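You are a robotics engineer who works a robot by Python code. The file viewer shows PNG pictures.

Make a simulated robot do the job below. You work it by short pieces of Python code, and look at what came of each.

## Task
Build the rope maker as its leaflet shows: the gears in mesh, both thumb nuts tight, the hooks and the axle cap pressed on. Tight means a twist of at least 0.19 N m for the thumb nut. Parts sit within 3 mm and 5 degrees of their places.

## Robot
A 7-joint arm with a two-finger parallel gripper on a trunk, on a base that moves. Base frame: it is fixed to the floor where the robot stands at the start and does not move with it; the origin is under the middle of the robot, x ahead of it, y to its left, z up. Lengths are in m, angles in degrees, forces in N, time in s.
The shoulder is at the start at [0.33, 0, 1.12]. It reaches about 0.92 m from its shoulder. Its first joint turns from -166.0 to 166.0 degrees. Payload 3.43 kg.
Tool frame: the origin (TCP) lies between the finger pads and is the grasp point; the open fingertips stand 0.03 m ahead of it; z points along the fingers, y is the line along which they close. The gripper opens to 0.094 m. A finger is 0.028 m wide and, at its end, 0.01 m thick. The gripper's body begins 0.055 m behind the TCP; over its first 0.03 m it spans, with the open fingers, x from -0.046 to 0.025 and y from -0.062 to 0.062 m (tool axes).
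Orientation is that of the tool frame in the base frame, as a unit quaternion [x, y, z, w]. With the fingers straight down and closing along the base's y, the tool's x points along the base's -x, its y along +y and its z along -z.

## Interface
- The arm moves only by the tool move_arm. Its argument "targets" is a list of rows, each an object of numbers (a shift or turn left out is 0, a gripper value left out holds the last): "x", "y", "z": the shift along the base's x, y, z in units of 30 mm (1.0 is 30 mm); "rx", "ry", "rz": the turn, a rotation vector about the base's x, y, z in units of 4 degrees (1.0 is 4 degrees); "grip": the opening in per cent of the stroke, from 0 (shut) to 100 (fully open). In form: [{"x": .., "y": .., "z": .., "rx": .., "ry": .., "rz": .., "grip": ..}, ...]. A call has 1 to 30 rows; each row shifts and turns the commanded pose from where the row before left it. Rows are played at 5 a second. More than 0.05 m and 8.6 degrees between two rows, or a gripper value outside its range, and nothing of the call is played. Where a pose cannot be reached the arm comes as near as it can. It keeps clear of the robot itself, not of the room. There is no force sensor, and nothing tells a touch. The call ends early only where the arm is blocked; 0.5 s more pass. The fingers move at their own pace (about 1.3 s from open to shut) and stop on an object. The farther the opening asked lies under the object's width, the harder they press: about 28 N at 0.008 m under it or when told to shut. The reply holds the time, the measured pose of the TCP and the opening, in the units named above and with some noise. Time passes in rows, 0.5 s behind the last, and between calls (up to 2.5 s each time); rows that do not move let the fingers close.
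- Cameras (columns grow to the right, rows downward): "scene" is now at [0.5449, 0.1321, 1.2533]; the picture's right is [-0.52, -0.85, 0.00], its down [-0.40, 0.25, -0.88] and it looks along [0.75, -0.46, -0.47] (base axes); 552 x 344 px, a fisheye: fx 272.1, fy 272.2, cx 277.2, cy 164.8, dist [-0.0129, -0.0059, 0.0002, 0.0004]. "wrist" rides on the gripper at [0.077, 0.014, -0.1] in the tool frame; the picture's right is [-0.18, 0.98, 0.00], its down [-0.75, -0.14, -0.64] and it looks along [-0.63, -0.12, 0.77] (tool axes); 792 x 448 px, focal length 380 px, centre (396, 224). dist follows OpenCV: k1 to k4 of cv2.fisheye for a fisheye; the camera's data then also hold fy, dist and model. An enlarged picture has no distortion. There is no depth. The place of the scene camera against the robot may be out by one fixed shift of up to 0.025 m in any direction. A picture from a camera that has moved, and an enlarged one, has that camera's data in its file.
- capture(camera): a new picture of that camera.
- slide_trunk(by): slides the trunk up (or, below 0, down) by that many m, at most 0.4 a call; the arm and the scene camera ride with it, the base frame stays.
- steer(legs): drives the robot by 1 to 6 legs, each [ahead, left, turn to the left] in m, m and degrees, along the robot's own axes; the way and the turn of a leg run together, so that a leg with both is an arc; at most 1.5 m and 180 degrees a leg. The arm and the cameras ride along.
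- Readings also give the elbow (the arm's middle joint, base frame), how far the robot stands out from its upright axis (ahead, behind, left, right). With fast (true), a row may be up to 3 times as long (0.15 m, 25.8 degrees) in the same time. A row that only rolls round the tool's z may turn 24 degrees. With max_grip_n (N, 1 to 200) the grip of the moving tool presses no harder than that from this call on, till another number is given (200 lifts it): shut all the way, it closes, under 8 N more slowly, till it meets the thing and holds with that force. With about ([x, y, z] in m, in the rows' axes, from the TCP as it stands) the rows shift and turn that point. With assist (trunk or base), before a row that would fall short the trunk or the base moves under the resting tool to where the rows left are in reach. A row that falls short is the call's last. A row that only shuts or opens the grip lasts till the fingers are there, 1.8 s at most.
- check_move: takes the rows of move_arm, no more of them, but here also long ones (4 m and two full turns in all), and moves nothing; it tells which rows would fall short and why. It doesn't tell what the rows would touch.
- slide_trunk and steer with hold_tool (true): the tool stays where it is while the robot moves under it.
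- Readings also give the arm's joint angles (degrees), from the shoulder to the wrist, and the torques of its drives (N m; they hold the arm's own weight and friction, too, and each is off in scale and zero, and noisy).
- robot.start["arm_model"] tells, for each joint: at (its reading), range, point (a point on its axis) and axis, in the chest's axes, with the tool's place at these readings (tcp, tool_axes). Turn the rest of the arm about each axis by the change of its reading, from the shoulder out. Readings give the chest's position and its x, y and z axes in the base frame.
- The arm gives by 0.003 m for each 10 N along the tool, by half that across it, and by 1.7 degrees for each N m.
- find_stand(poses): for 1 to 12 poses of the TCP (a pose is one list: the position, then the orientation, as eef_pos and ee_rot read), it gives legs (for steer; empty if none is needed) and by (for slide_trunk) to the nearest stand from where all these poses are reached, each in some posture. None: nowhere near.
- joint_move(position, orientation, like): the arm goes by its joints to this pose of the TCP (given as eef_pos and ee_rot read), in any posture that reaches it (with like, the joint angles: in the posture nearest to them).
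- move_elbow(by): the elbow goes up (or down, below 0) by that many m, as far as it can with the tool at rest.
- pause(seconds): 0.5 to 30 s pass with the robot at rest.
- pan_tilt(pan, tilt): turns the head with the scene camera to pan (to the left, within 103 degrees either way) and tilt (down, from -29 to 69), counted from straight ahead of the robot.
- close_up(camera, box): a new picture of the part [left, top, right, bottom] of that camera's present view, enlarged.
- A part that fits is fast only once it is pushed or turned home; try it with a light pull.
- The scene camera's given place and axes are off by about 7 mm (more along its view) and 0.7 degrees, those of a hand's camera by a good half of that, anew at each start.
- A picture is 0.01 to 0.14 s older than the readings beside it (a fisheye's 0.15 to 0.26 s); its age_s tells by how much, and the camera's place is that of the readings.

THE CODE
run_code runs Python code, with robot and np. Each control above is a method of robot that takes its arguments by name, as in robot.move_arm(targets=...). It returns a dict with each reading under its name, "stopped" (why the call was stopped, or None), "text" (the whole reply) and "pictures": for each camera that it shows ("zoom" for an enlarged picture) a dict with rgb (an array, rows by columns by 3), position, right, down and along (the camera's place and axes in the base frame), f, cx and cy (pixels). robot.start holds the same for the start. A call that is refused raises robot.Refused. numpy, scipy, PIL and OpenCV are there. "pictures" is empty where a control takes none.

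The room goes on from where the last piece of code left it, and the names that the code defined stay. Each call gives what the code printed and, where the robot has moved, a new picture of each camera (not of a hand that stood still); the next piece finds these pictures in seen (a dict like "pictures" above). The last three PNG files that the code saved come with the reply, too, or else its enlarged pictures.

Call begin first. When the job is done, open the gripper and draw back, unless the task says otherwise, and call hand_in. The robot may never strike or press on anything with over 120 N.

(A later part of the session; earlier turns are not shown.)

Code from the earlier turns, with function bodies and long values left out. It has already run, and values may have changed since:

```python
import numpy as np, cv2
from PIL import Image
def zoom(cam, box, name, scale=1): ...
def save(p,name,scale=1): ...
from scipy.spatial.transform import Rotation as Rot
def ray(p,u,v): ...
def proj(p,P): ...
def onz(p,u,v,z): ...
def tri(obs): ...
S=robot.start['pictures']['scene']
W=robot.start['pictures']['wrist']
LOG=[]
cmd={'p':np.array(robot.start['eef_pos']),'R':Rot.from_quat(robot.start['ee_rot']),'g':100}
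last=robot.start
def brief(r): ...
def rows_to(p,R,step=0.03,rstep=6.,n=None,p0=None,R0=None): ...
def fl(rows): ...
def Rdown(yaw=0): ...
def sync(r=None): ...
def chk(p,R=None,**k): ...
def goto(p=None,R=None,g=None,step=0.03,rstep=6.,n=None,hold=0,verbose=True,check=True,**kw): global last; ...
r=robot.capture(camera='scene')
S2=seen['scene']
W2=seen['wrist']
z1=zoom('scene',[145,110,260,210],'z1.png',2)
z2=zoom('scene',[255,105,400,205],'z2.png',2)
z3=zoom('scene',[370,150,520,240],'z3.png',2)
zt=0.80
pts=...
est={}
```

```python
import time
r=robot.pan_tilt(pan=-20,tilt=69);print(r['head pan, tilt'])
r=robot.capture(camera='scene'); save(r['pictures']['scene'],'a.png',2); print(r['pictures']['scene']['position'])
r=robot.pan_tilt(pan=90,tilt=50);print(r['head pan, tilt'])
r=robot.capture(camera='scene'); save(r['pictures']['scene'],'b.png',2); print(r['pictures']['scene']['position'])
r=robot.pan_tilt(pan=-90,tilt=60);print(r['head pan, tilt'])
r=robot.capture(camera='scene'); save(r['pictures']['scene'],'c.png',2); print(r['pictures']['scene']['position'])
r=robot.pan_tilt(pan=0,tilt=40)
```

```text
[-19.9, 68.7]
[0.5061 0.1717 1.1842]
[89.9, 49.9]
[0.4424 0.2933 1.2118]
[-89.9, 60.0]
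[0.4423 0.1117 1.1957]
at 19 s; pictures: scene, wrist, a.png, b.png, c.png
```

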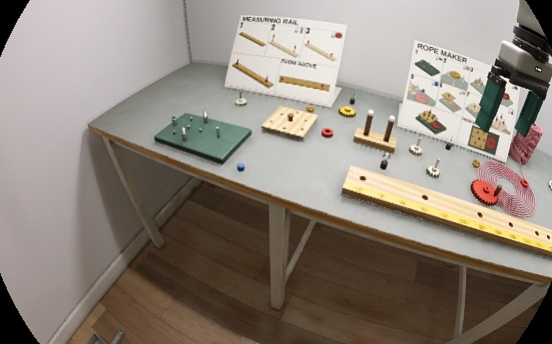

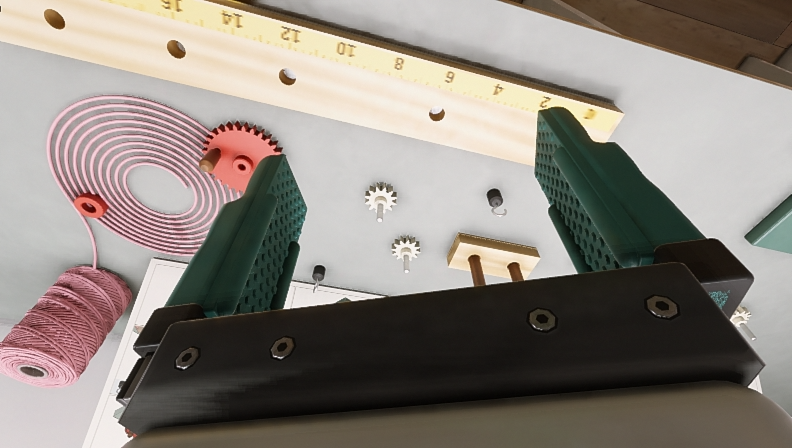

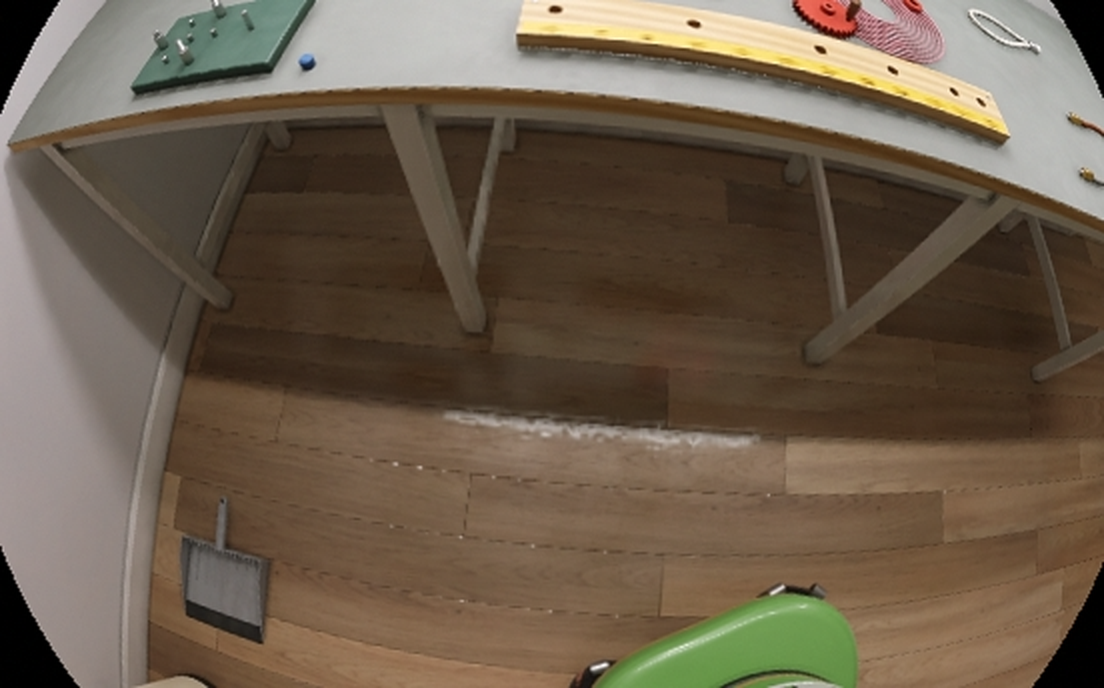

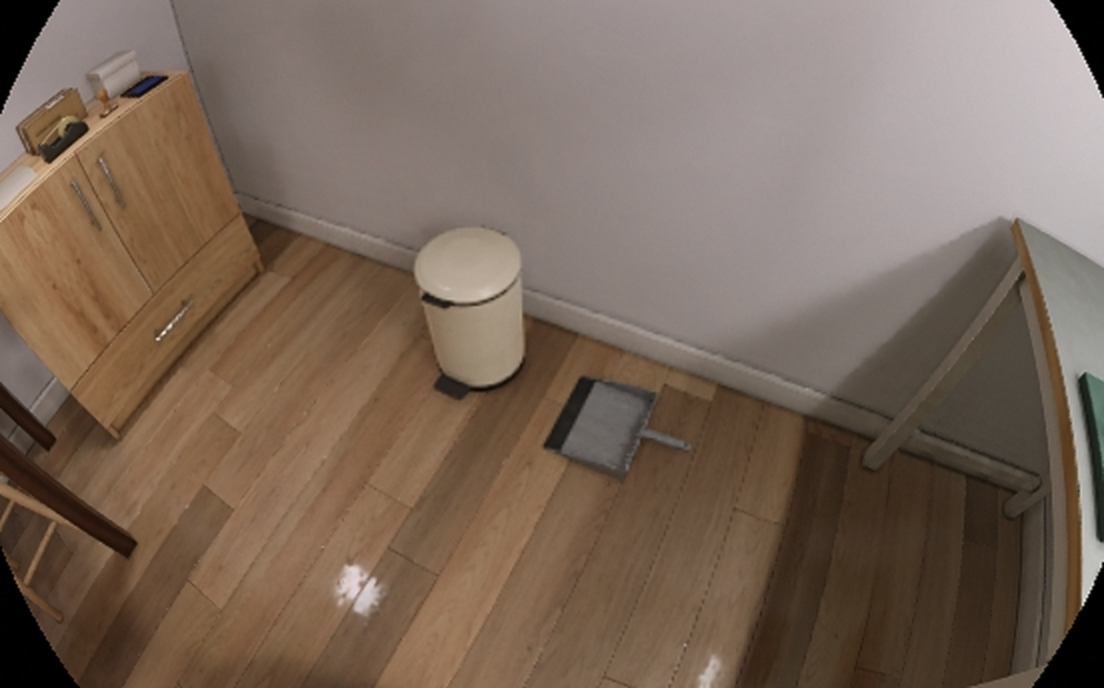

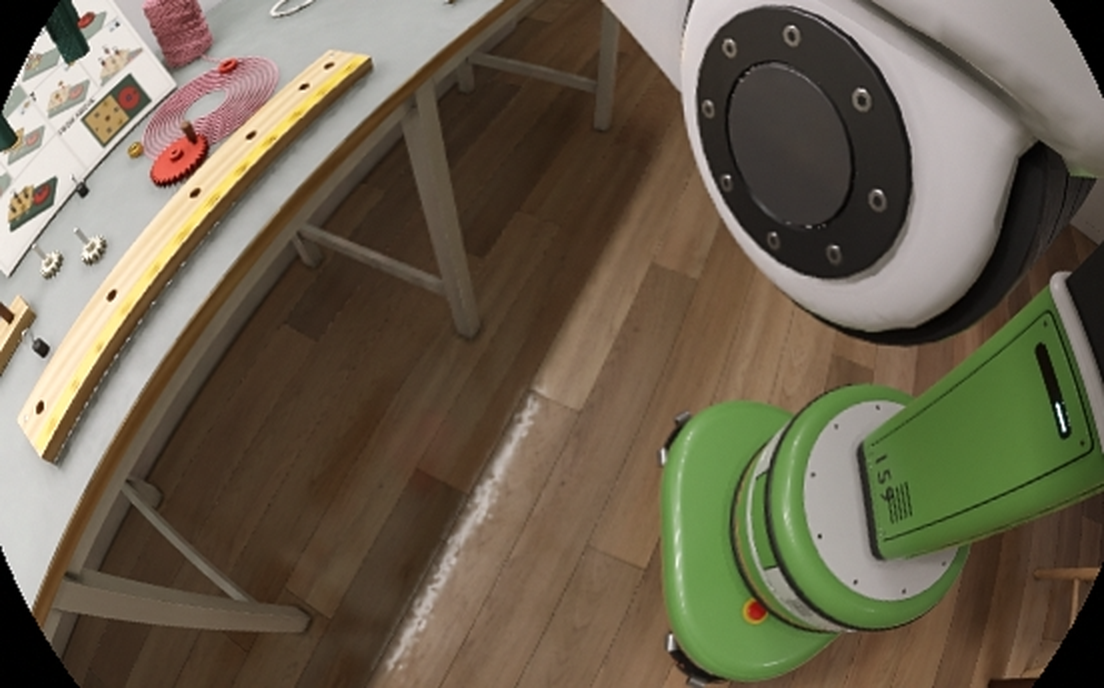

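```python
def drive(legs,**kw):
    global last
    r=robot.steer(legs=[[float(a) for a in l] for l in legs],**kw); last=r
    print(r['text']); sync(r); return r
r=drive([[0.40,0.32,0]])
```

```text
time: 22.3
eef_pos: [1.2297, 0.1593, 1.1]
ee_rot: [0.002, 1.0, 0.0, 0.0]
opening: 0.0939
joint angles: [60.8, 104.0, -77.8, 80.2, -77.9, 104.1, -157.6]
joint torques: [0.12, 19.01, 9.89, 0.42, 0.56, 0.11, -0.15]
elbow: [0.9467, 0.0144, 1.2175]
trunk travel left (down, up): [-0.315, 0.295]
robot x, y, heading: [0.4096, 0.3107, -0.1]
stands out: [0.892, 0.449, 0.327, 0.365]
chest position: [0.7416, 0.3102, 1.1205]
chest axes: [[1.0, -0.0031, -0.0005], [0.0031, 1.0, -0.0002], [0.0005, 0.0002, 1.0]]
head pan, tilt: [0.0, 39.9]
at 22 s; pictures: scene, wrist
```

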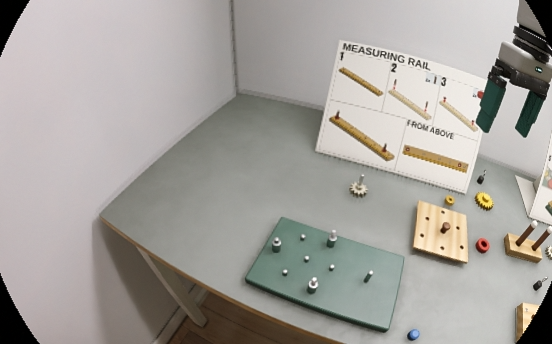

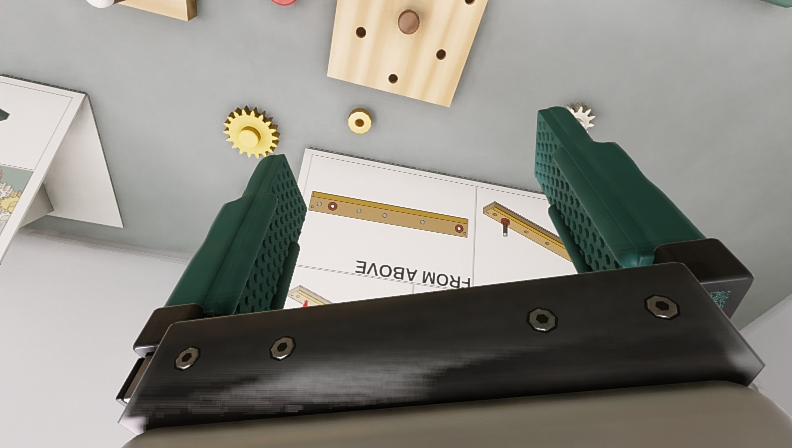

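```python
for i in range(5):
    r=robot.capture(camera='wrist'); p=r['pictures']['wrist']
    print(p['position'],p['right'],p['down'],p['along'],p['f'],p['age_s'])
print(r.keys()); print(r['text'])
for i in range(4):
    r=robot.pause(seconds=0.5); print(r['eef_pos'],r['ee_rot'],r['joint angles'],r['joint torques'])
r=robot.close_up(camera='wrist',box=[200,80,330,180]); z=r['pictures']['zoom']; print(z['rgb'].shape,{a:b for a,b in z.items() if a!='rgb'}); save(z,'a.png')
r=robot.close_up(camera='wrist',box=[0,0,792,448]); z=r['pictures']['zoom']; print(z['rgb'].shape,{a:b for a,b in z.items() if a!='rgb'}); save(z,'b.png')
```

```text
[1.1539 0.1753 1.1987] [ 0.1881  0.9821 -0.0013] [ 0.7545 -0.1436  0.6403] [ 0.6288 -0.1214 -0.7681] 379.9 0.102
[1.1539 0.1753 1.1987] [ 0.1881  0.9821 -0.0013] [ 0.7545 -0.1436  0.6403] [ 0.6288 -0.1214 -0.7681] 379.9 0.102
[1.1539 0.1753 1.1987] [ 0.1881  0.9821 -0.0013] [ 0.7545 -0.1436  0.6403] [ 0.6288 -0.1214 -0.7681] 379.9 0.102
[1.1539 0.1753 1.1987] [ 0.1881  0.9821 -0.0013] [ 0.7545 -0.1436  0.6403] [ 0.6288 -0.1214 -0.7681] 379.9 0.102
[1.1539 0.1753 1.1987] [ 0.1881  0.9821 -0.0013] [ 0.7545 -0.1436  0.6403] [ 0.6288 -0.1214 -0.7681] 379.9 0.102
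dict_keys(['stopped', 'text', 'taken', 'pictures'])
taken
[1.2293, 0.1589, 1.1002] [0.002, 1.0, 0.0, 0.0] [60.8, 103.9, -77.8, 80.2, -77.9, 104.1, -157.6] [-0.39, 18.76, 10.01, 0.54, 0.57, 0.09, -0.14]
[1.2312, 0.1598, 1.0989] [0.002, 1.0, 0.0, 0.0] [60.8, 103.9, -77.8, 80.2, -77.9, 104.1, -157.6] [-0.29, 19.01, 9.83, 0.49, 0.55, 0.1, -0.15]
[1.2312, 0.1598, 1.0989] [0.002, 1.0, 0.0, 0.0] [60.8, 103.9, -77.8, 80.2, -77.9, 104.1, -157.6] [-0.24, 19.13, 9.87, 0.48, 0.56, 0.1, -0.15]
[1.2312, 0.1598, 1.0989] [0.002, 1.0, 0.0, 0.0] [60.8, 103.9, -77.8, 80.2, -77.9, 104.1, -157.6] [-0.36, 19.09, 9.87, 0.51, 0.58, 0.09, -0.14]
(448, 792, 3) {'position': array([1.1529, 0.1749, 1.1996]), 'right': array([ 0.1852,  0.9827, -0.0003]), 'down': array([ 0.7541, -0.1418,  0.6412]), 'along': array([ 0.6301, -0.119 , -0.7673]), 'f': 1701.8, 'cx': 982.9, 'cy': 645.1, 'age_s': 0.101}
(448, 792, 3) {'position': array([1.1529, 0.1749, 1.1996]), 'right': array([ 0.1852,  0.9827, -0.0003]), 'down': array([ 0.7541, -0.1418,  0.6412]), 'along': array([ 0.6301, -0.119 , -0.7673]), 'f': 379.9, 'cx': 396.0, 'cy': 224.0, 'age_s': 0.101}
at 24 s; pictures: scene, wrist, a.png, b.png
```

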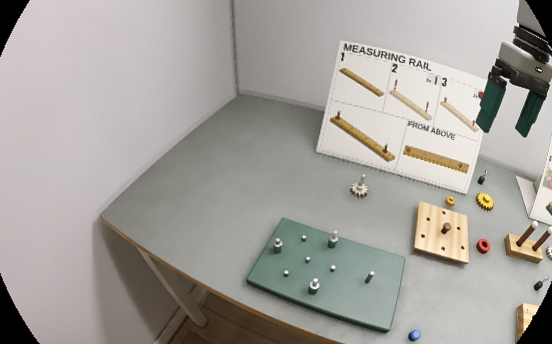

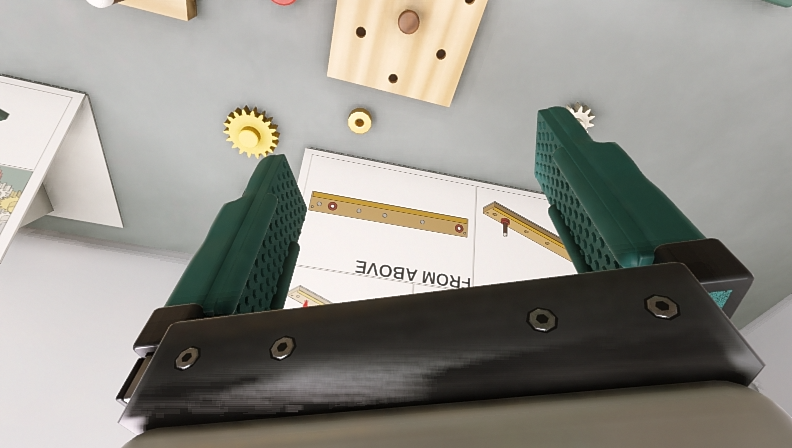

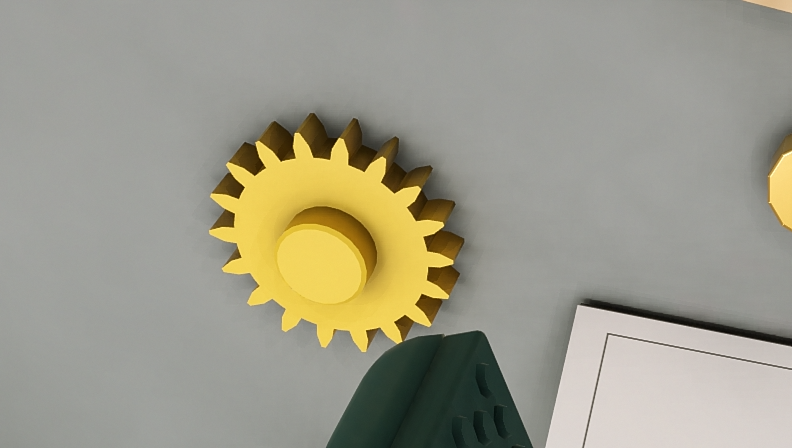

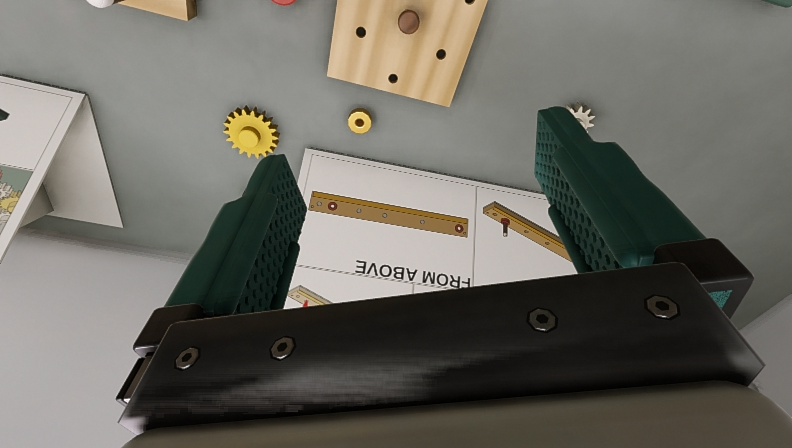

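```python
cmd['R']=Rdown(0)*Rot.identity()
cmd['R']=Rot.from_euler('z',-0.2,degrees=True)*Rdown(0)
cmd['p']=np.array([1.2300,0.1594,1.0998])
goto([1.17,0.25,1.0],Rdown(0))
goto([1.17,0.43,0.96],Rdown(0))
t=time.time(); z=zoom('wrist',[200,0,596,224],'a.png'); print(time.time()-t)
```

```text
t=25.9 p=[1.169  0.2502 1.001 ] dp(mm)=[-1.   0.2  1. ] dR=[-0.11  0.   -0.23] open=0.0939 q=[61.0, 96.8, -82.4, 104.0, -81.6, 95.7, -136.1] tq=[-0.15, 16.21, 10.49, 0.64, 0.67, 0.17, -0.18]
t=27.6 p=[1.1715 0.4269 0.9592] dp(mm)=[ 1.5 -3.1 -0.8] dR=[-0.11  0.   -0.23] open=0.0939 q=[36.7, 95.4, -88.0, 102.2, -84.4, 91.0, -114.3] tq=[-0.91, 16.67, 10.27, 0.93, 0.51, 0.01, -0.17]
1.388683557510376
at 28 s; pictures: scene, wrist, a.png
```

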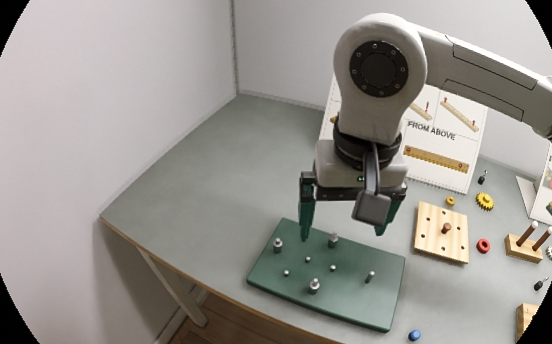

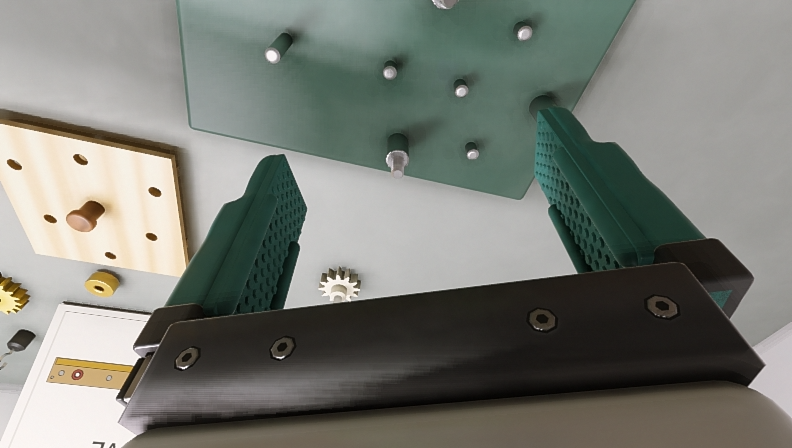

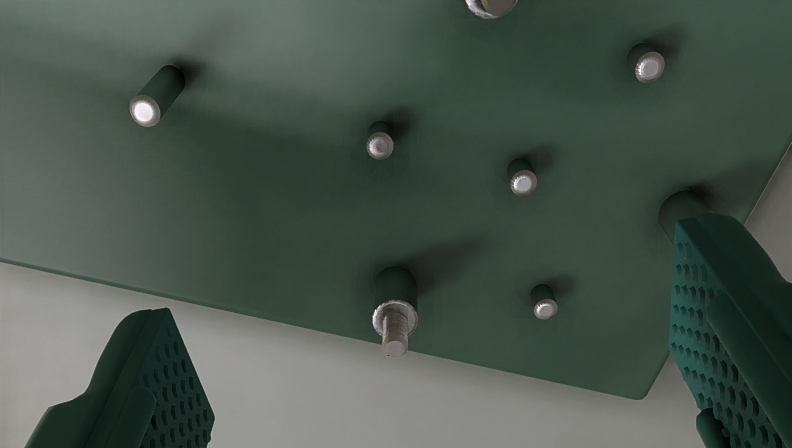

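```python
def zc(u,v,k=6,name=None,cam='wrist',scale=1):
    Wd,H=(792,448) if cam=='wrist' else (552,344)
    w=Wd/k;h=H/k
    if cam!='wrist': h=w
    l=min(max(u-w/2,0),Wd-w);t=min(max(v-h/2,0),H-h)
    r=robot.close_up(camera=cam,box=[float(l),float(t),float(l+w),float(t+h)])
    z=r['pictures']['zoom']
    if name: save(z,name,scale)
    return z
z=zc(430,80,6,'a.png',scale=1.5);print(z['f'],z['cx'],z['cy'])
z=zc(430,155,6,'b.png',scale=1.5);print(z['f'],z['cx'],z['cy'])
z=zc(100,200,3,'c.png',scale=1.5);print(z['f'],z['cx'],z['cy'])
```

```text
2279.2 192.0 1088.0
2279.2 192.0 638.0
1139.1 1187.5 296.0
at 28 s; pictures: a.png, b.png, c.png
```

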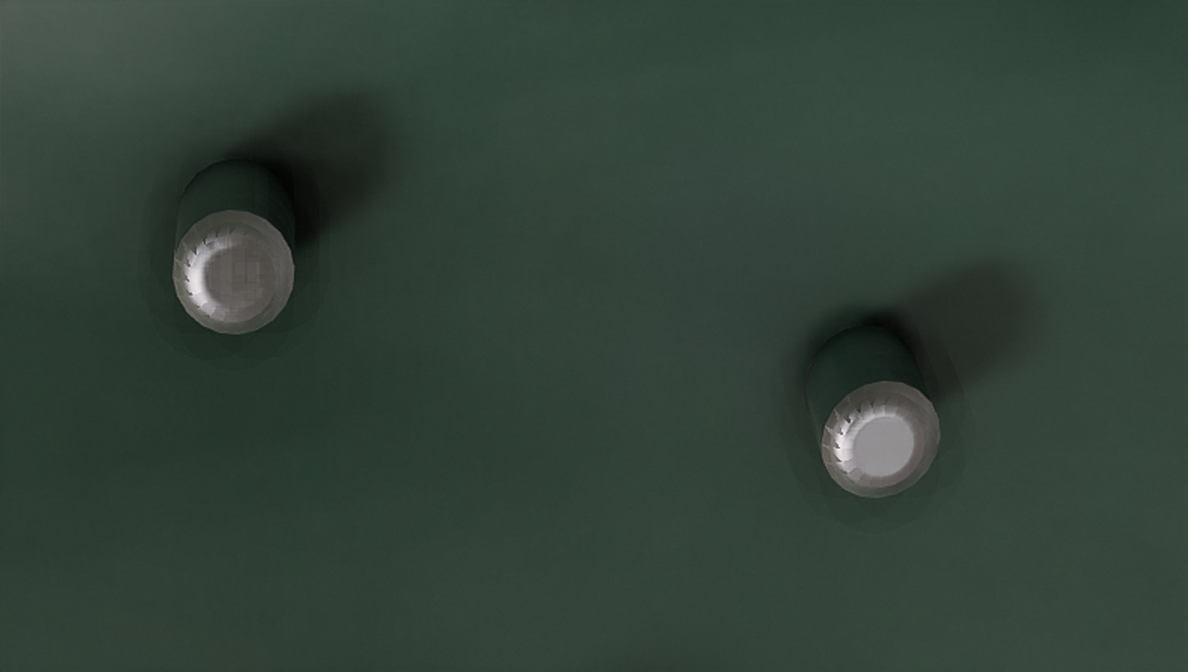

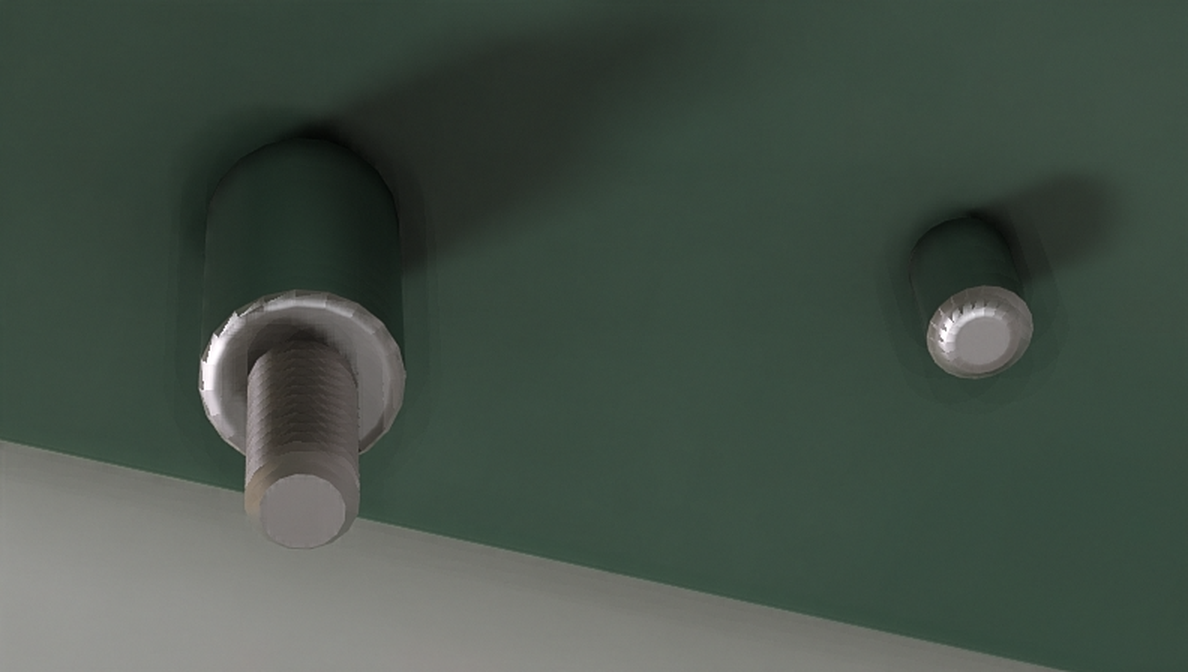

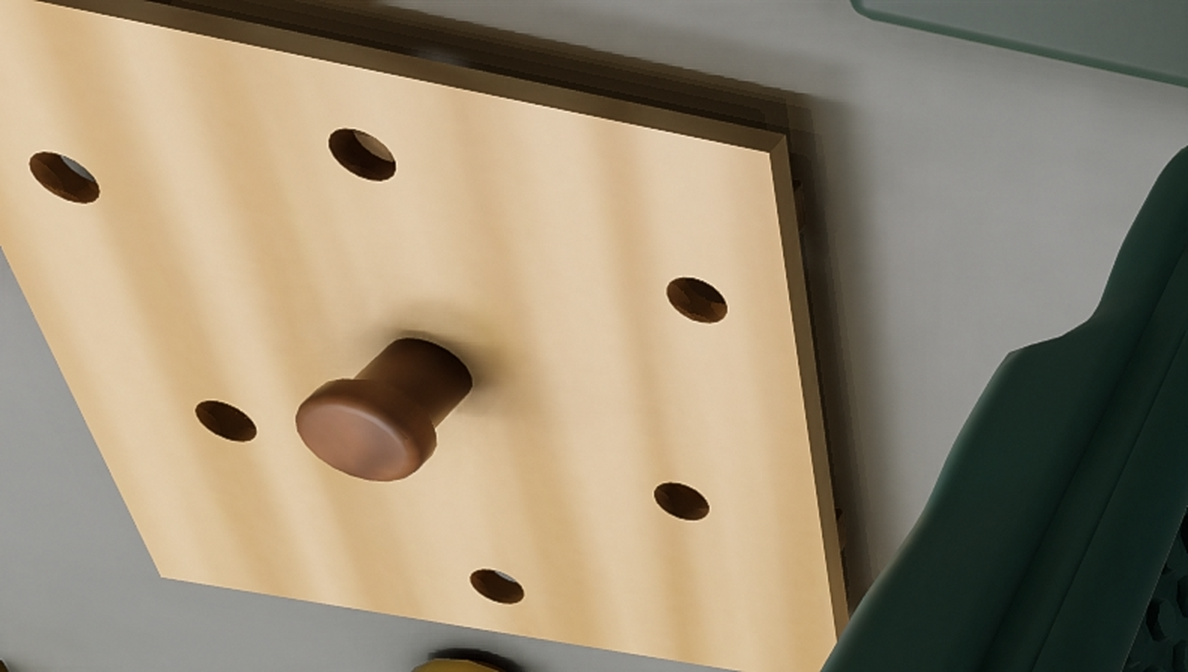

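```python
import pickle, copy
from scipy.optimize import least_squares
from scipy.ndimage import map_coordinates, gaussian_filter, gaussian_filter1d
def orth(M):
    U,_,Vt=np.linalg.svd(M); return U@Vt
# nominal hand-eye
p0=robot.start['pictures']['wrist']
Rt0=Rot.from_quat(robot.start['ee_rot']).as_matrix()
HE={'R':orth(Rt0.T@np.c_[p0['right'],p0['down'],p0['along']]),'t':np.array([0.077,0.014,-0.1])}
print(HE)
def campose(p,R):
    M=R.as_matrix(); return p+M@HE['t'], M@HE['R']
def setpose(pic,pos,Rc):
    q=dict(pic); q['position']=np.array(pos); q['right']=Rc[:,0];q['down']=Rc[:,1];q['along']=Rc[:,2]; return q
F0=379.87
def basepic(pos,Rc): return setpose(dict(f=F0,cx=396.,cy=224.),pos,Rc)
AM=robot.start['arm_model']
def fk(q,r):
    p=np.array(AM['tcp']);M=np.array(AM['tool_axes']).T
    for i in range(6,-1,-1):
        a=np.array(AM['axis'][i]);a/=np.linalg.norm(a)
        Ri=Rot.from_rotvec(a*np.radians(q[i]-AM['at'][i])).as_matrix(); c=np.array(AM['point'][i])
        p=c+Ri@(p-c);M=Ri@M
    C=np.array(r['chest axes']).T
    return np.array(r['chest position'])+C@p, Rot.from_matrix(C@M)
VIEWS=[]
def tiles_for(uvs,k,margin):
    w=792/k;h=448/k; todo=[np.array(x) for x in uvs if margin*0.6<x[0]<792-margin*0.6 and margin*0.6<x[1]<448-margin*0.6]; out=[]
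    while todo:
        best=None
        for a in todo:
            for b in todo:
                l=min(max(a[0]-margin,0),792-w);t=min(max(b[1]-margin,0),448-h)
                ins=[i for i,x in enumerate(todo) if max(x[0]-margin,0)>=l-1e-6 and min(x[0]+margin,792)<=l+w+1e-6 and max(x[1]-margin,0)>=t-1e-6 and min(x[1]+margin,448)<=t+h+1e-6]
                if best is None or len(ins)>len(best[0]): best=(ins,l,t)
        ins,l,t=best
        if not ins: ins=[0]
        X=np.array([todo[i] for i in ins]); c=(X.min(0)+X.max(0))/2
        out.append(c); todo=[x for i,x in enumerate(todo) if i not in ins]
    return out
def snap(targets=(),k=3,margin=22,settle=0.5,name=''):
    global last
    r=robot.pause(seconds=settle) if settle else last
    last=r
    v={'name':name,'cmd_p':cmd['p'].copy(),'cmd_R':cmd['R'],'r':{a:b for a,b in r.items() if a!='pictures'}}
    v['full']=robot.capture(camera='wrist')['pictures']['wrist']
    pos,Rc=campose(cmd['p'],cmd['R']); v['pos'],v['Rc']=pos,Rc
    v['z']=[]
    if len(targets):
        uv=proj(basepic(pos,Rc),np.array(targets))
        for c in tiles_for(uv,k,margin): v['z'].append(zc(c[0],c[1],k))
    VIEWS.append(v); return v
Wn=seen['wrist']
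rough={'sun':(461,88,0.83),'pR':(389,71,0.83),'pF':(472,153,0.83),'pN':(524,33,0.83),'axle':(272,55,0.85),'postF':(397,160,0.842)}
PT={k:onz(Wn,*a) for k,a in rough.items()}
print(PT)
def viewpose(target,R,uv=(396,70),d=0.27):
    o,dr=ray(basepic(HE['t'],HE['R']),*uv)
    return np.array(target)-R.apply(o+dr*d)
def Rtilt(yaw,pitch=0,roll=0):
    return Rdown(yaw)*Rot.from_euler('yx',[pitch,roll],degrees=True)
ctr=(PT['sun']*2+PT['axle'])/3
plan=[(0,0,0,.30),(0,15,0,.27),(0,-15,0,.29),(35,0,0,.29),(35,0,15,.29),(-26,0,0,.26),(-26,0,-15,.29),(-60,0,0,.29),(-60,15,0,.27),(-100,0,0,.29),(-100,0,15,.29),(-140,0,0,.29),(-180,0,0,.29)]
for y,pi,ro,d in plan:
    R=Rtilt(y,pi,ro);print(y,pi,ro,viewpose(ctr,R,d=d),R.apply([0,0,1]))
```

```text
{'R': array([[-0.1835, -0.7543, -0.6304],
       [ 0.983 , -0.1389, -0.12  ],
       [ 0.003 , -0.6417,  0.767 ]]), 't': array([ 0.077,  0.014, -0.1  ])}
{'sun': array([1.1847, 0.4648, 0.83  ]), 'pR': array([1.1667, 0.4241, 0.83  ]), 'pF': array([1.2305, 0.4686, 0.83  ]), 'pN': array([1.1606, 0.5015, 0.83  ]), 'axle': array([1.1409, 0.3672, 0.85  ]), 'postF': array([1.2194, 0.4188, 0.842 ])}
0 0 0 [1.1568 0.436  1.0222] [ 0.  0. -1.]
0 15 0 [1.2066 0.4342 0.9894] [-0.2588  0.     -0.9659]
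0 -15 0 [1.1146 0.4354 1.0041] [ 0.2588  0.     -0.9659]
35 0 0 [1.1599 0.429  1.0127] [ 0.  0. -1.]
35 0 15 [1.1338 0.4662 1.0059] [ 0.1485 -0.212  -0.9659]
-26 0 0 [1.1696 0.434  0.9841] [ 0.  0. -1.]
-26 0 -15 [1.1422 0.3985 1.0075] [ 0.1135  0.2326 -0.9659]
-60 0 0 [1.1676 0.4427 1.0127] [ 0.  0. -1.]
-60 15 0 [1.19   0.4016 0.9894] [-0.1294  0.2241 -0.9659]
-100 0 0 [1.1749 0.4418 1.0127] [ 0.  0. -1.]
-100 0 15 [1.2197 0.4339 1.0059] [-0.2549  0.0449 -0.9659]
-140 0 0 [1.1799 0.4365 1.0127] [ 0.  0. -1.]
-180 0 0 [1.1803 0.4292 1.0127] [ 0.  0. -1.]
at 28 s; pictures: none, as the robot has not moved
```

```python
tg=[PT[k] for k in ('sun','pR','pF','pN','axle')]
t0=time.time()
for y,pi,ro,d in plan:
    R=Rtilt(y,pi,ro)
    try:
        goto(viewpose(ctr,R,d=d),R,verbose=False)
    except RuntimeError as e:
        print('skip',y,pi,ro,e); continue
    v=snap(tg,k=4,margin=20,name='cal'); print(y,pi,ro,len(v['z']),brief(last))
    pf,Rf=fk(last['joint angles'],last); print('   fk',(pf-cmd['p'])*1000,(Rf*cmd['R'].inv()).as_rotvec(degrees=True),last['chest position'])
print(time.time()-t0)
ims=[cv2.resize(v['full']['rgb'],(396,224)) for v in VIEWS]
while len(ims)%4: ims.append(np.zeros_like(ims[0]))
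Image.fromarray(np.vstack([np.hstack(ims[i:i+4]) for i in range(0,len(ims),4)])).save('a.png')
```

```text
0 0 0 3 t=29.1 p=[1.1582 0.4331 1.0197] dp(mm)=[ 1.4 -2.9 -2.5] dR=[ 0.    0.   -0.23] open=0.0939 q=[36.6, 100.3, -82.7, 102.6, -78.3, 94.8, -112.9] tq=[-0.37, 16.2, 10.12, 0.4, 0.58, 0.08, -0.15]
   fk [ 0.6305 -2.3621 -0.6479] [-0.0297  0.0383 -0.1268] [0.7415, 0.31, 1.1203]
0 15 0 3 t=31.4 p=[1.208  0.4334 0.9897] dp(mm)=[ 1.4 -0.8  0.3] dR=[ 0.1  -0.05 -0.13] open=0.0939 q=[29.8, 95.8, -89.0, 82.1, -72.3, 100.8, -126.2] tq=[-0.4, 19.59, 10.26, 1.18, 0.8, 0.2, -0.14]
   fk [ 0.7023 -1.0981  0.8188] [ 0.0314  0.0213 -0.2056] [0.7418, 0.3094, 1.1223]
0 -15 0 3 t=33.4 p=[1.1177 0.4338 1.0042] dp(mm)=[ 3.1 -1.6  0.1] dR=[0.34 0.3  0.04] open=0.0939 q=[40.2, 103.3, -82.6, 120.6, -89.4, 86.9, -98.5] tq=[-0.32, 13.94, 9.38, -0.3, 0.35, 0.06, -0.17]
   fk [ 2.8283 -0.81    0.9617] [0.3082 0.2122 0.0218] [0.7417, 0.3094, 1.1223]
35 0 0 2 t=35.7 p=[1.1596 0.4283 1.012 ] dp(mm)=[-0.3 -0.7 -0.7] dR=[-0.14  0.07 -0.09] open=0.0939 q=[37.1, 99.6, -83.7, 102.7, -79.2, 94.1, -148.5] tq=[-0.41, 16.31, 10.11, 0.55, 0.58, 0.08, -0.14]
   fk [ 0.6341 -0.3075  0.5689] [-0.1278  0.0905 -0.1706] [0.7418, 0.3094, 1.1223]
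35 0 15 2 t=37.3 p=[1.1349 0.4639 1.0067] dp(mm)=[ 1.1 -2.3  0.8] dR=[-0.12 -0.18 -0.35] open=0.0939 q=[27.1, 106.1, -88.6, 107.7, -84.9, 97.2, -135.0] tq=[-0.22, 15.41, 9.81, -0.1, 0.38, 0.24, -0.15]
   fk [ 1.3888 -2.6506  0.4903] [-0.1033 -0.0874 -0.2105] [0.7418, 0.3094, 1.1223]
-26 0 0 2 t=40.5 p=[1.1709 0.4347 0.9841] dp(mm)=[ 1.3  0.7 -0. ] dR=[ 0.09 -0.14 -0.24] open=0.0939 q=[36.2, 100.2, -89.0, 101.7, -79.9, 88.7, -88.5] tq=[-0.37, 17.25, 10.28, 0.66, 0.59, 0.08, -0.16]
   fk [0.9866 0.0494 0.1067] [ 0.1489 -0.162  -0.1872] [0.7418, 0.3094, 1.1223]
-26 0 -15 2 t=42.1 p=[1.1427 0.3999 1.0089] dp(mm)=[0.5 1.4 1.4] dR=[-0.22 -0.36 -0.17] open=0.0939 q=[50.9, 96.4, -81.1, 114.4, -80.8, 80.4, -89.7] tq=[-0.48, 14.57, 9.75, 0.42, 0.5, -0.15, -0.18]
   fk [0.474  1.4382 0.9584] [-0.1232 -0.2285 -0.0536] [0.7417, 0.3093, 1.1223]
-60 0 0 2 t=44.5 p=[1.1684 0.4422 1.0117] dp(mm)=[ 0.8 -0.5 -1. ] dR=[-0.2   0.11  0.16] open=0.0939 q=[35.1, 104.8, -89.1, 100.4, -75.2, 88.4, -55.1] tq=[-0.17, 16.38, 10.2, 0.15, 0.58, 0.04, -0.16]
   fk [ 1.0987 -0.0159 -0.3449] [-0.1364  0.1566  0.1089] [0.7418, 0.3094, 1.1223]
-60 15 0 2 t=45.9 p=[1.1899 0.3995 0.9882] dp(mm)=[-0.1 -2.1 -1.2] dR=[ 0.06 -0.31  0.06] open=0.0939 q=[43.8, 95.2, -87.6, 95.9, -70.9, 86.0, -68.3] tq=[-0.44, 18.11, 10.56, 1.37, 0.77, 0.02, -0.13]
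   fk [-0.6851 -1.1847 -0.3011] [ 0.0371 -0.3295  0.1177] [0.7418, 0.3093, 1.1223]
-100 0 0 2 t=48.5 p=[1.1755 0.4421 1.0113] dp(mm)=[ 0.6  0.3 -1.4] dR=[-0.1  -0.24  0.02] open=0.0939 q=[35.0, 108.1, -92.5, 99.5, -72.6, 84.6, -17.1] tq=[-0.29, 16.33, 10.09, -0.37, 0.57, 0.07, -0.15]
   fk [ 0.3367  1.0175 -0.5447] [ 0.0497 -0.141   0.2219] [0.7418, 0.3094, 1.1223]
-100 0 15 2 t=50.1 p=[1.2184 0.4329 1.0038] dp(mm)=[-1.3 -1.  -2.1] dR=[ 0.17 -0.01  0.08] open=0.0939 q=[30.1, 102.4, -95.5, 80.1, -63.9, 94.5, -31.1] tq=[-0.09, 20.03, 10.14, 0.46, 0.76, 0.15, -0.13]
   fk [-0.9085 -0.0128 -0.3034] [ 0.1613 -0.0036  0.0925] [0.7418, 0.3094, 1.1223]
-140 0 0 2 t=52.4 p=[1.1805 0.4363 1.0129] dp(mm)=[ 0.6 -0.2  0.2] dR=[ 0.08 -0.22  0.24] open=0.0939 q=[35.6, 110.8, -94.9, 98.8, -70.2, 82.2, 20.6] tq=[-0.27, 16.87, 9.83, -0.67, 0.6, 0.08, -0.2]
   fk [ 0.8503  1.0383 -0.1247] [ 0.0354 -0.2228  0.1988] [0.7416, 0.3102, 1.1198]
-180 0 0 2 t=54.7 p=[1.18   0.4306 1.0118] dp(mm)=[-0.3  1.4 -0.9] dR=[0.   0.   0.23] open=0.0939 q=[36.5, 108.2, -92.6, 99.1, -72.5, 84.7, 60.9] tq=[-0.39, 17.14, 10.1, -0.36, 0.57, 0.09, -0.18]
   fk [-0.0979  0.0866  0.1331] [-0.0419 -0.1188  0.3017] [0.7414, 0.3084, 1.1223]
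55.647377490997314
at 55 s; pictures: scene, wrist, a.png
```

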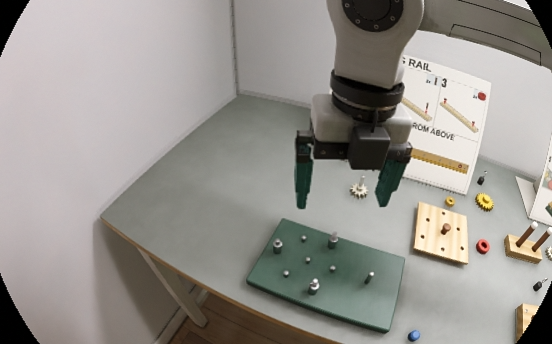

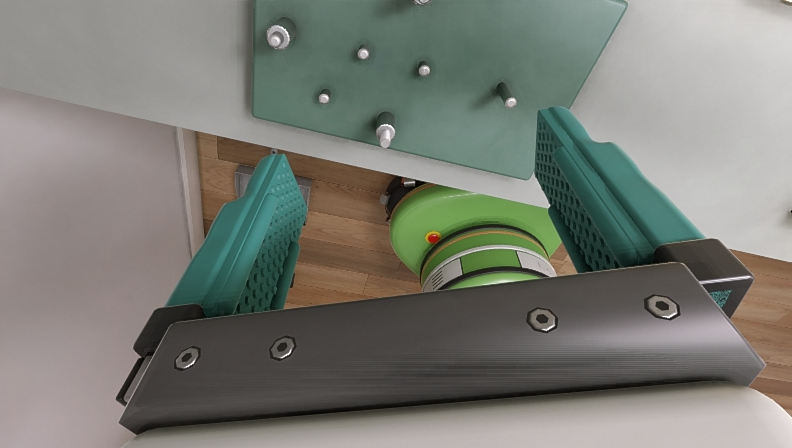

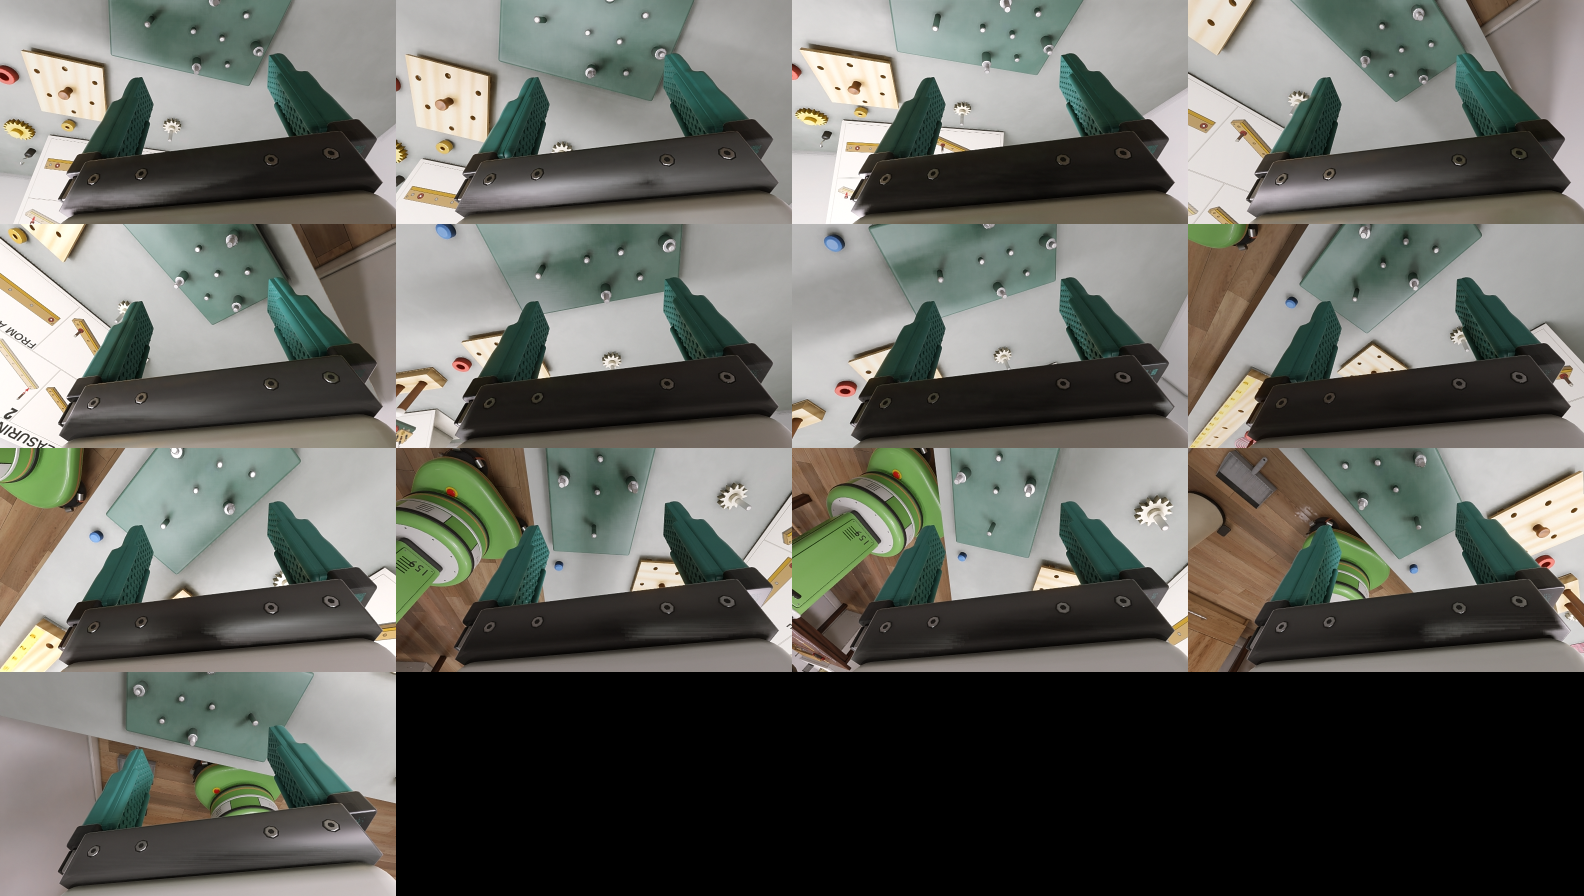

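```python
for v in VIEWS: print(v['r']['trunk travel left (down, up)'],v['r']['robot x, y, heading'],v['r']['chest position'],end=' | ')
def feat_grey(rgb):
    a=rgb.astype(np.float32)+4
    return np.clip((a[...,0]-a[...,1])/(a[...,0]+a[...,1]),-0.12,0.0)/0.12+1   # 0 green, 1 grey
def bestpic(v,P,marg=0.006,pose=None):
    pos,Rc=pose or (v['pos'],v['Rc']); best=None
    for z in v['z']+[v['full']]:
        q=setpose(z,pos,Rc); uv=proj(q,P); H,Wd=z['rgb'].shape[:2]
        depth=(np.array(P)-pos)@Rc[:,2]; m=marg/depth*z['f']
        e=min(uv[0],Wd-uv[0],uv[1],H-uv[1])
        sc=(e>m, z['f'] if e>m else e/m, e)
        if e>0 and (best is None or sc>best[0]): best=(sc,q)
    return None if best is None else best[1]
def tobase(q,uv):  # zoom pixel -> base-camera pixel
    return np.array([396+(uv[0]-q['cx'])*F0/q['f'],224+(uv[1]-q['cy'])*F0/q['f']])
def samp(F,uv): return map_coordinates(F,[uv[...,1]-0.5,uv[...,0]-0.5],order=1,mode='nearest')
def circ_search(q,C,r,F,rng=0.006,step=0.0003,dr=0.0006):
    g=np.arange(-rng,rng+1e-9,step); a=np.linspace(0,2*np.pi,32,endpoint=False)
    e=np.c_[np.cos(a),np.sin(a),0*a]
    G=np.stack(np.meshgrid(g,g,[0.],indexing='ij'),-1).reshape(-1,1,3)+C
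    s=(samp(F,proj(q,G+e*(r-dr)))-samp(F,proj(q,G+e*(r+dr)))).mean(1)
    i=np.argmax(s); return G[i,0],s[i]
def circ_fit(q,C,r,F,s=0.0008,N=72,sign=1,fixr=False,arc=None,iters=2):
    C=np.array(C,float)
    a=np.linspace(0,2*np.pi,N,endpoint=False) if arc is None else np.radians(np.linspace(arc[0],arc[1],N))
    e=np.c_[np.cos(a),np.sin(a),0*a]
    H,Wd=F.shape[:2]
    for it in range(iters):
        t=np.linspace(-s,s,41)
        P=C+e[:,None,:]*(r+t)[None,:,None]; uv=proj(q,P)
        ok=((uv[...,0]>1)&(uv[...,0]<Wd-1)&(uv[...,1]>1)&(uv[...,1]<H-1)).all(1)
        if F.ndim==3:
            g=np.sqrt(sum(gaussian_filter1d(samp(F[...,c],uv),1.5,axis=1,order=1,mode='nearest')**2 for c in range(F.shape[2])))
        else:
            g=gaussian_filter1d(samp(F,uv),1.5,axis=1,order=1,mode='nearest'); g=-sign*g if sign else abs(g)
        j=np.clip(g.argmax(1),1,39); ii=np.arange(N)
        den=g[ii,j-1]-2*g[ii,j]+g[ii,j+1]; off=np.where(den<0,0.5*(g[ii,j-1]-g[ii,j+1])/np.minimum(den,-1e-12),0).clip(-1,1)
        w=g[ii,j]; ok&=w>0.25*np.median(w[ok]) if ok.any() else ok
        if ok.sum()<8: return None
        E=(C+e*(r+t[j]+off*(t[1]-t[0]))[:,None])[ok]
        f=lambda x:(np.hypot(E[:,0]-x[0]/1e3,E[:,1]-x[1]/1e3)-(r if fixr else x[2]/1e3))*1e3
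        o=least_squares(f,[C[0]*1e3,C[1]*1e3,r*1e3],loss='cauchy',f_scale=0.07)
        C[:2]=o.x[:2]/1e3
        if not fixr: r=o.x[2]/1e3
    return dict(C=C,r=r,rms=float(np.median(abs(o.fun))),inl=float((abs(o.fun)<0.15).sum()/N),E=E,uv=tobase(q,proj(q,C)),q=q)
def crop_circ(res,size=160,k=1.8):
    q=res['q'];c=proj(q,res['C']); a=np.linspace(0,2*np.pi,60); ring=proj(q,res['C']+res['r']*np.c_[np.cos(a),np.sin(a),0*a])
    h=max(8,k*np.abs(ring-c).max()); s=size/(2*h)
    M=np.array([[s,0,size/2-s*(c[0]-.5)-.5],[0,s,size/2-s*(c[1]-.5)-.5]])
    im=cv2.warpAffine(q['rgb'],M,(size,size),flags=cv2.INTER_CUBIC)
    for p in (ring[::2]-c)*s+size/2: cv2.circle(im,(int(p[0]),int(p[1])),0,(255,0,0),-1)
    return im
def grid(ims,n,name):
    ims=list(ims)
    while len(ims)%n: ims.append(np.zeros_like(ims[0]))
    Image.fromarray(np.vstack([np.hstack(ims[i:i+n]) for i in range(0,len(ims),n)])).save(name)
names=['sun','pR','pF','pN','axle']
# first a rough triangulation from blob search
ims=[]
for v in VIEWS:
    v['obs']={}
    for k in names:
        q=bestpic(v,PT[k],0.008)
        if q is None: ims.append(np.zeros((110,110,3),np.uint8)); continue
        F=feat_grey(q['rgb']); C,s=circ_search(q,PT[k],0.004,F,rng=0.012,step=0.0004)
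        res=circ_fit(q,C,0.004,F)
        if res is None: ims.append(np.zeros((110,110,3),np.uint8)); continue
        v['obs'][k]=res; ims.append(crop_circ(res,110))
    print([(k,round(o['r']*1e3,2),round(o['inl'],2),int(o['q']['f'])) for k,o in v['obs'].items()])
grid(ims,10,'a.png')
```

```text
[-0.315, 0.295] [0.4094, 0.3105, -0.1] [0.7415, 0.31, 1.1203] | [-0.315, 0.295] [0.4094, 0.3105, -0.1] [0.7418, 0.3094, 1.1223] | [-0.315, 0.295] [0.4094, 0.3105, -0.1] [0.7417, 0.3094, 1.1223] | [-0.315, 0.295] [0.4094, 0.3105, -0.1] [0.7418, 0.3094, 1.1223] | [-0.315, 0.295] [0.4094, 0.3105, -0.1] [0.7418, 0.3094, 1.1223] | [-0.315, 0.295] [0.4094, 0.3105, -0.1] [0.7418, 0.3094, 1.1223] | [-0.315, 0.295] [0.4094, 0.3105, -0.1] [0.7417, 0.3093, 1.1223] | [-0.315, 0.295] [0.4094, 0.3105, -0.1] [0.7418, 0.3094, 1.1223] | [-0.315, 0.295] [0.4094, 0.3105, -0.1] [0.7418, 0.3093, 1.1223] | [-0.315, 0.295] [0.4094, 0.3105, -0.1] [0.7418, 0.3094, 1.1223] | [-0.315, 0.295] [0.4094, 0.3105, -0.1] [0.7418, 0.3094, 1.1223] | [-0.315, 0.295] [0.4094, 0.3105, -0.1] [0.7416, 0.3102, 1.1198] | [-0.315, 0.295] [0.4094, 0.3105, -0.1] [0.7414, 0.3084, 1.1223] | [('sun', np.float64(4.05), 1.0, 1519), ('pR', np.float64(4.06), 0.99, 1519), ('pF', np.float64(4.07), 0.97, 1519), ('pN', np.float64(4.04), 1.0, 1519), ('axle', np.float64(4.07), 1.0, 1519)]
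[('sun', np.float64(3.98), 0.97, 1519), ('pR', np.float64(3.87), 0.71, 1519), ('pF', np.float64(4.03), 0.94, 1519), ('pN', np.float64(3.98), 1.0, 1519), ('axle', np.float64(4.01), 0.89, 1519)]
[('sun', np.float64(4.0), 0.86, 1519), ('pR', np.float64(4.02), 0.85, 1519), ('pF', np.float64(4.05), 0.97, 1519), ('pN', np.float64(4.01), 0.89, 1519), ('axle', np.float64(4.02), 0.9, 1519)]
[('sun', np.float64(4.04), 0.97, 1519), ('pR', np.float64(4.03), 0.94, 1519), ('pF', np.float64(4.05), 0.93, 1519), ('pN', np.float64(4.04), 0.97, 1519)]
[('sun', np.float64(3.98), 0.89, 1519), ('pR', np.float64(3.98), 0.92, 1519), ('pF', np.float64(4.0), 0.86, 1519), ('pN', np.float64(4.02), 1.0, 1519)]
[('sun', np.float64(4.02), 1.0, 1519), ('pR', np.float64(4.05), 1.0, 1519), ('pF', np.float64(4.04), 1.0, 1519), ('axle', np.float64(4.06), 1.0, 1519)]
[('sun', np.float64(4.02), 0.93, 1519), ('pR', np.float64(4.01), 0.93, 1519), ('pF', np.float64(4.03), 0.99, 1519), ('axle', np.float64(4.04), 1.0, 1519)]
[('sun', np.float64(4.04), 1.0, 1519), ('pR', np.float64(4.05), 1.0, 1519), ('pF', np.float64(4.04), 1.0, 1519), ('axle', np.float64(4.08), 0.97, 1519)]
[('sun', np.float64(4.0), 0.97, 1519), ('pR', np.float64(3.96), 0.81, 1519), ('pF', np.float64(4.0), 0.99, 1519), ('axle', np.float64(4.01), 0.92, 1519)]
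[('sun', np.float64(4.16), 0.56, 379), ('pR', np.float64(4.04), 1.0, 1519), ('axle', np.float64(4.1), 0.96, 1519)]
[('sun', np.float64(3.92), 0.74, 379), ('pR', np.float64(3.85), 0.68, 1519), ('axle', np.float64(4.04), 0.88, 1519)]
[('sun', np.float64(4.02), 0.99, 1519), ('pR', np.float64(4.03), 0.94, 1519), ('pN', np.float64(4.04), 0.97, 1519), ('axle', np.float64(4.09), 1.0, 1519)]
[('sun', np.float64(4.04), 0.93, 1519), ('pR', np.float64(4.05), 0.92, 1519), ('pN', np.float64(4.07), 0.97, 1519), ('axle', np.float64(4.04), 0.89, 1519)]
at 55 s; pictures: a.png
```

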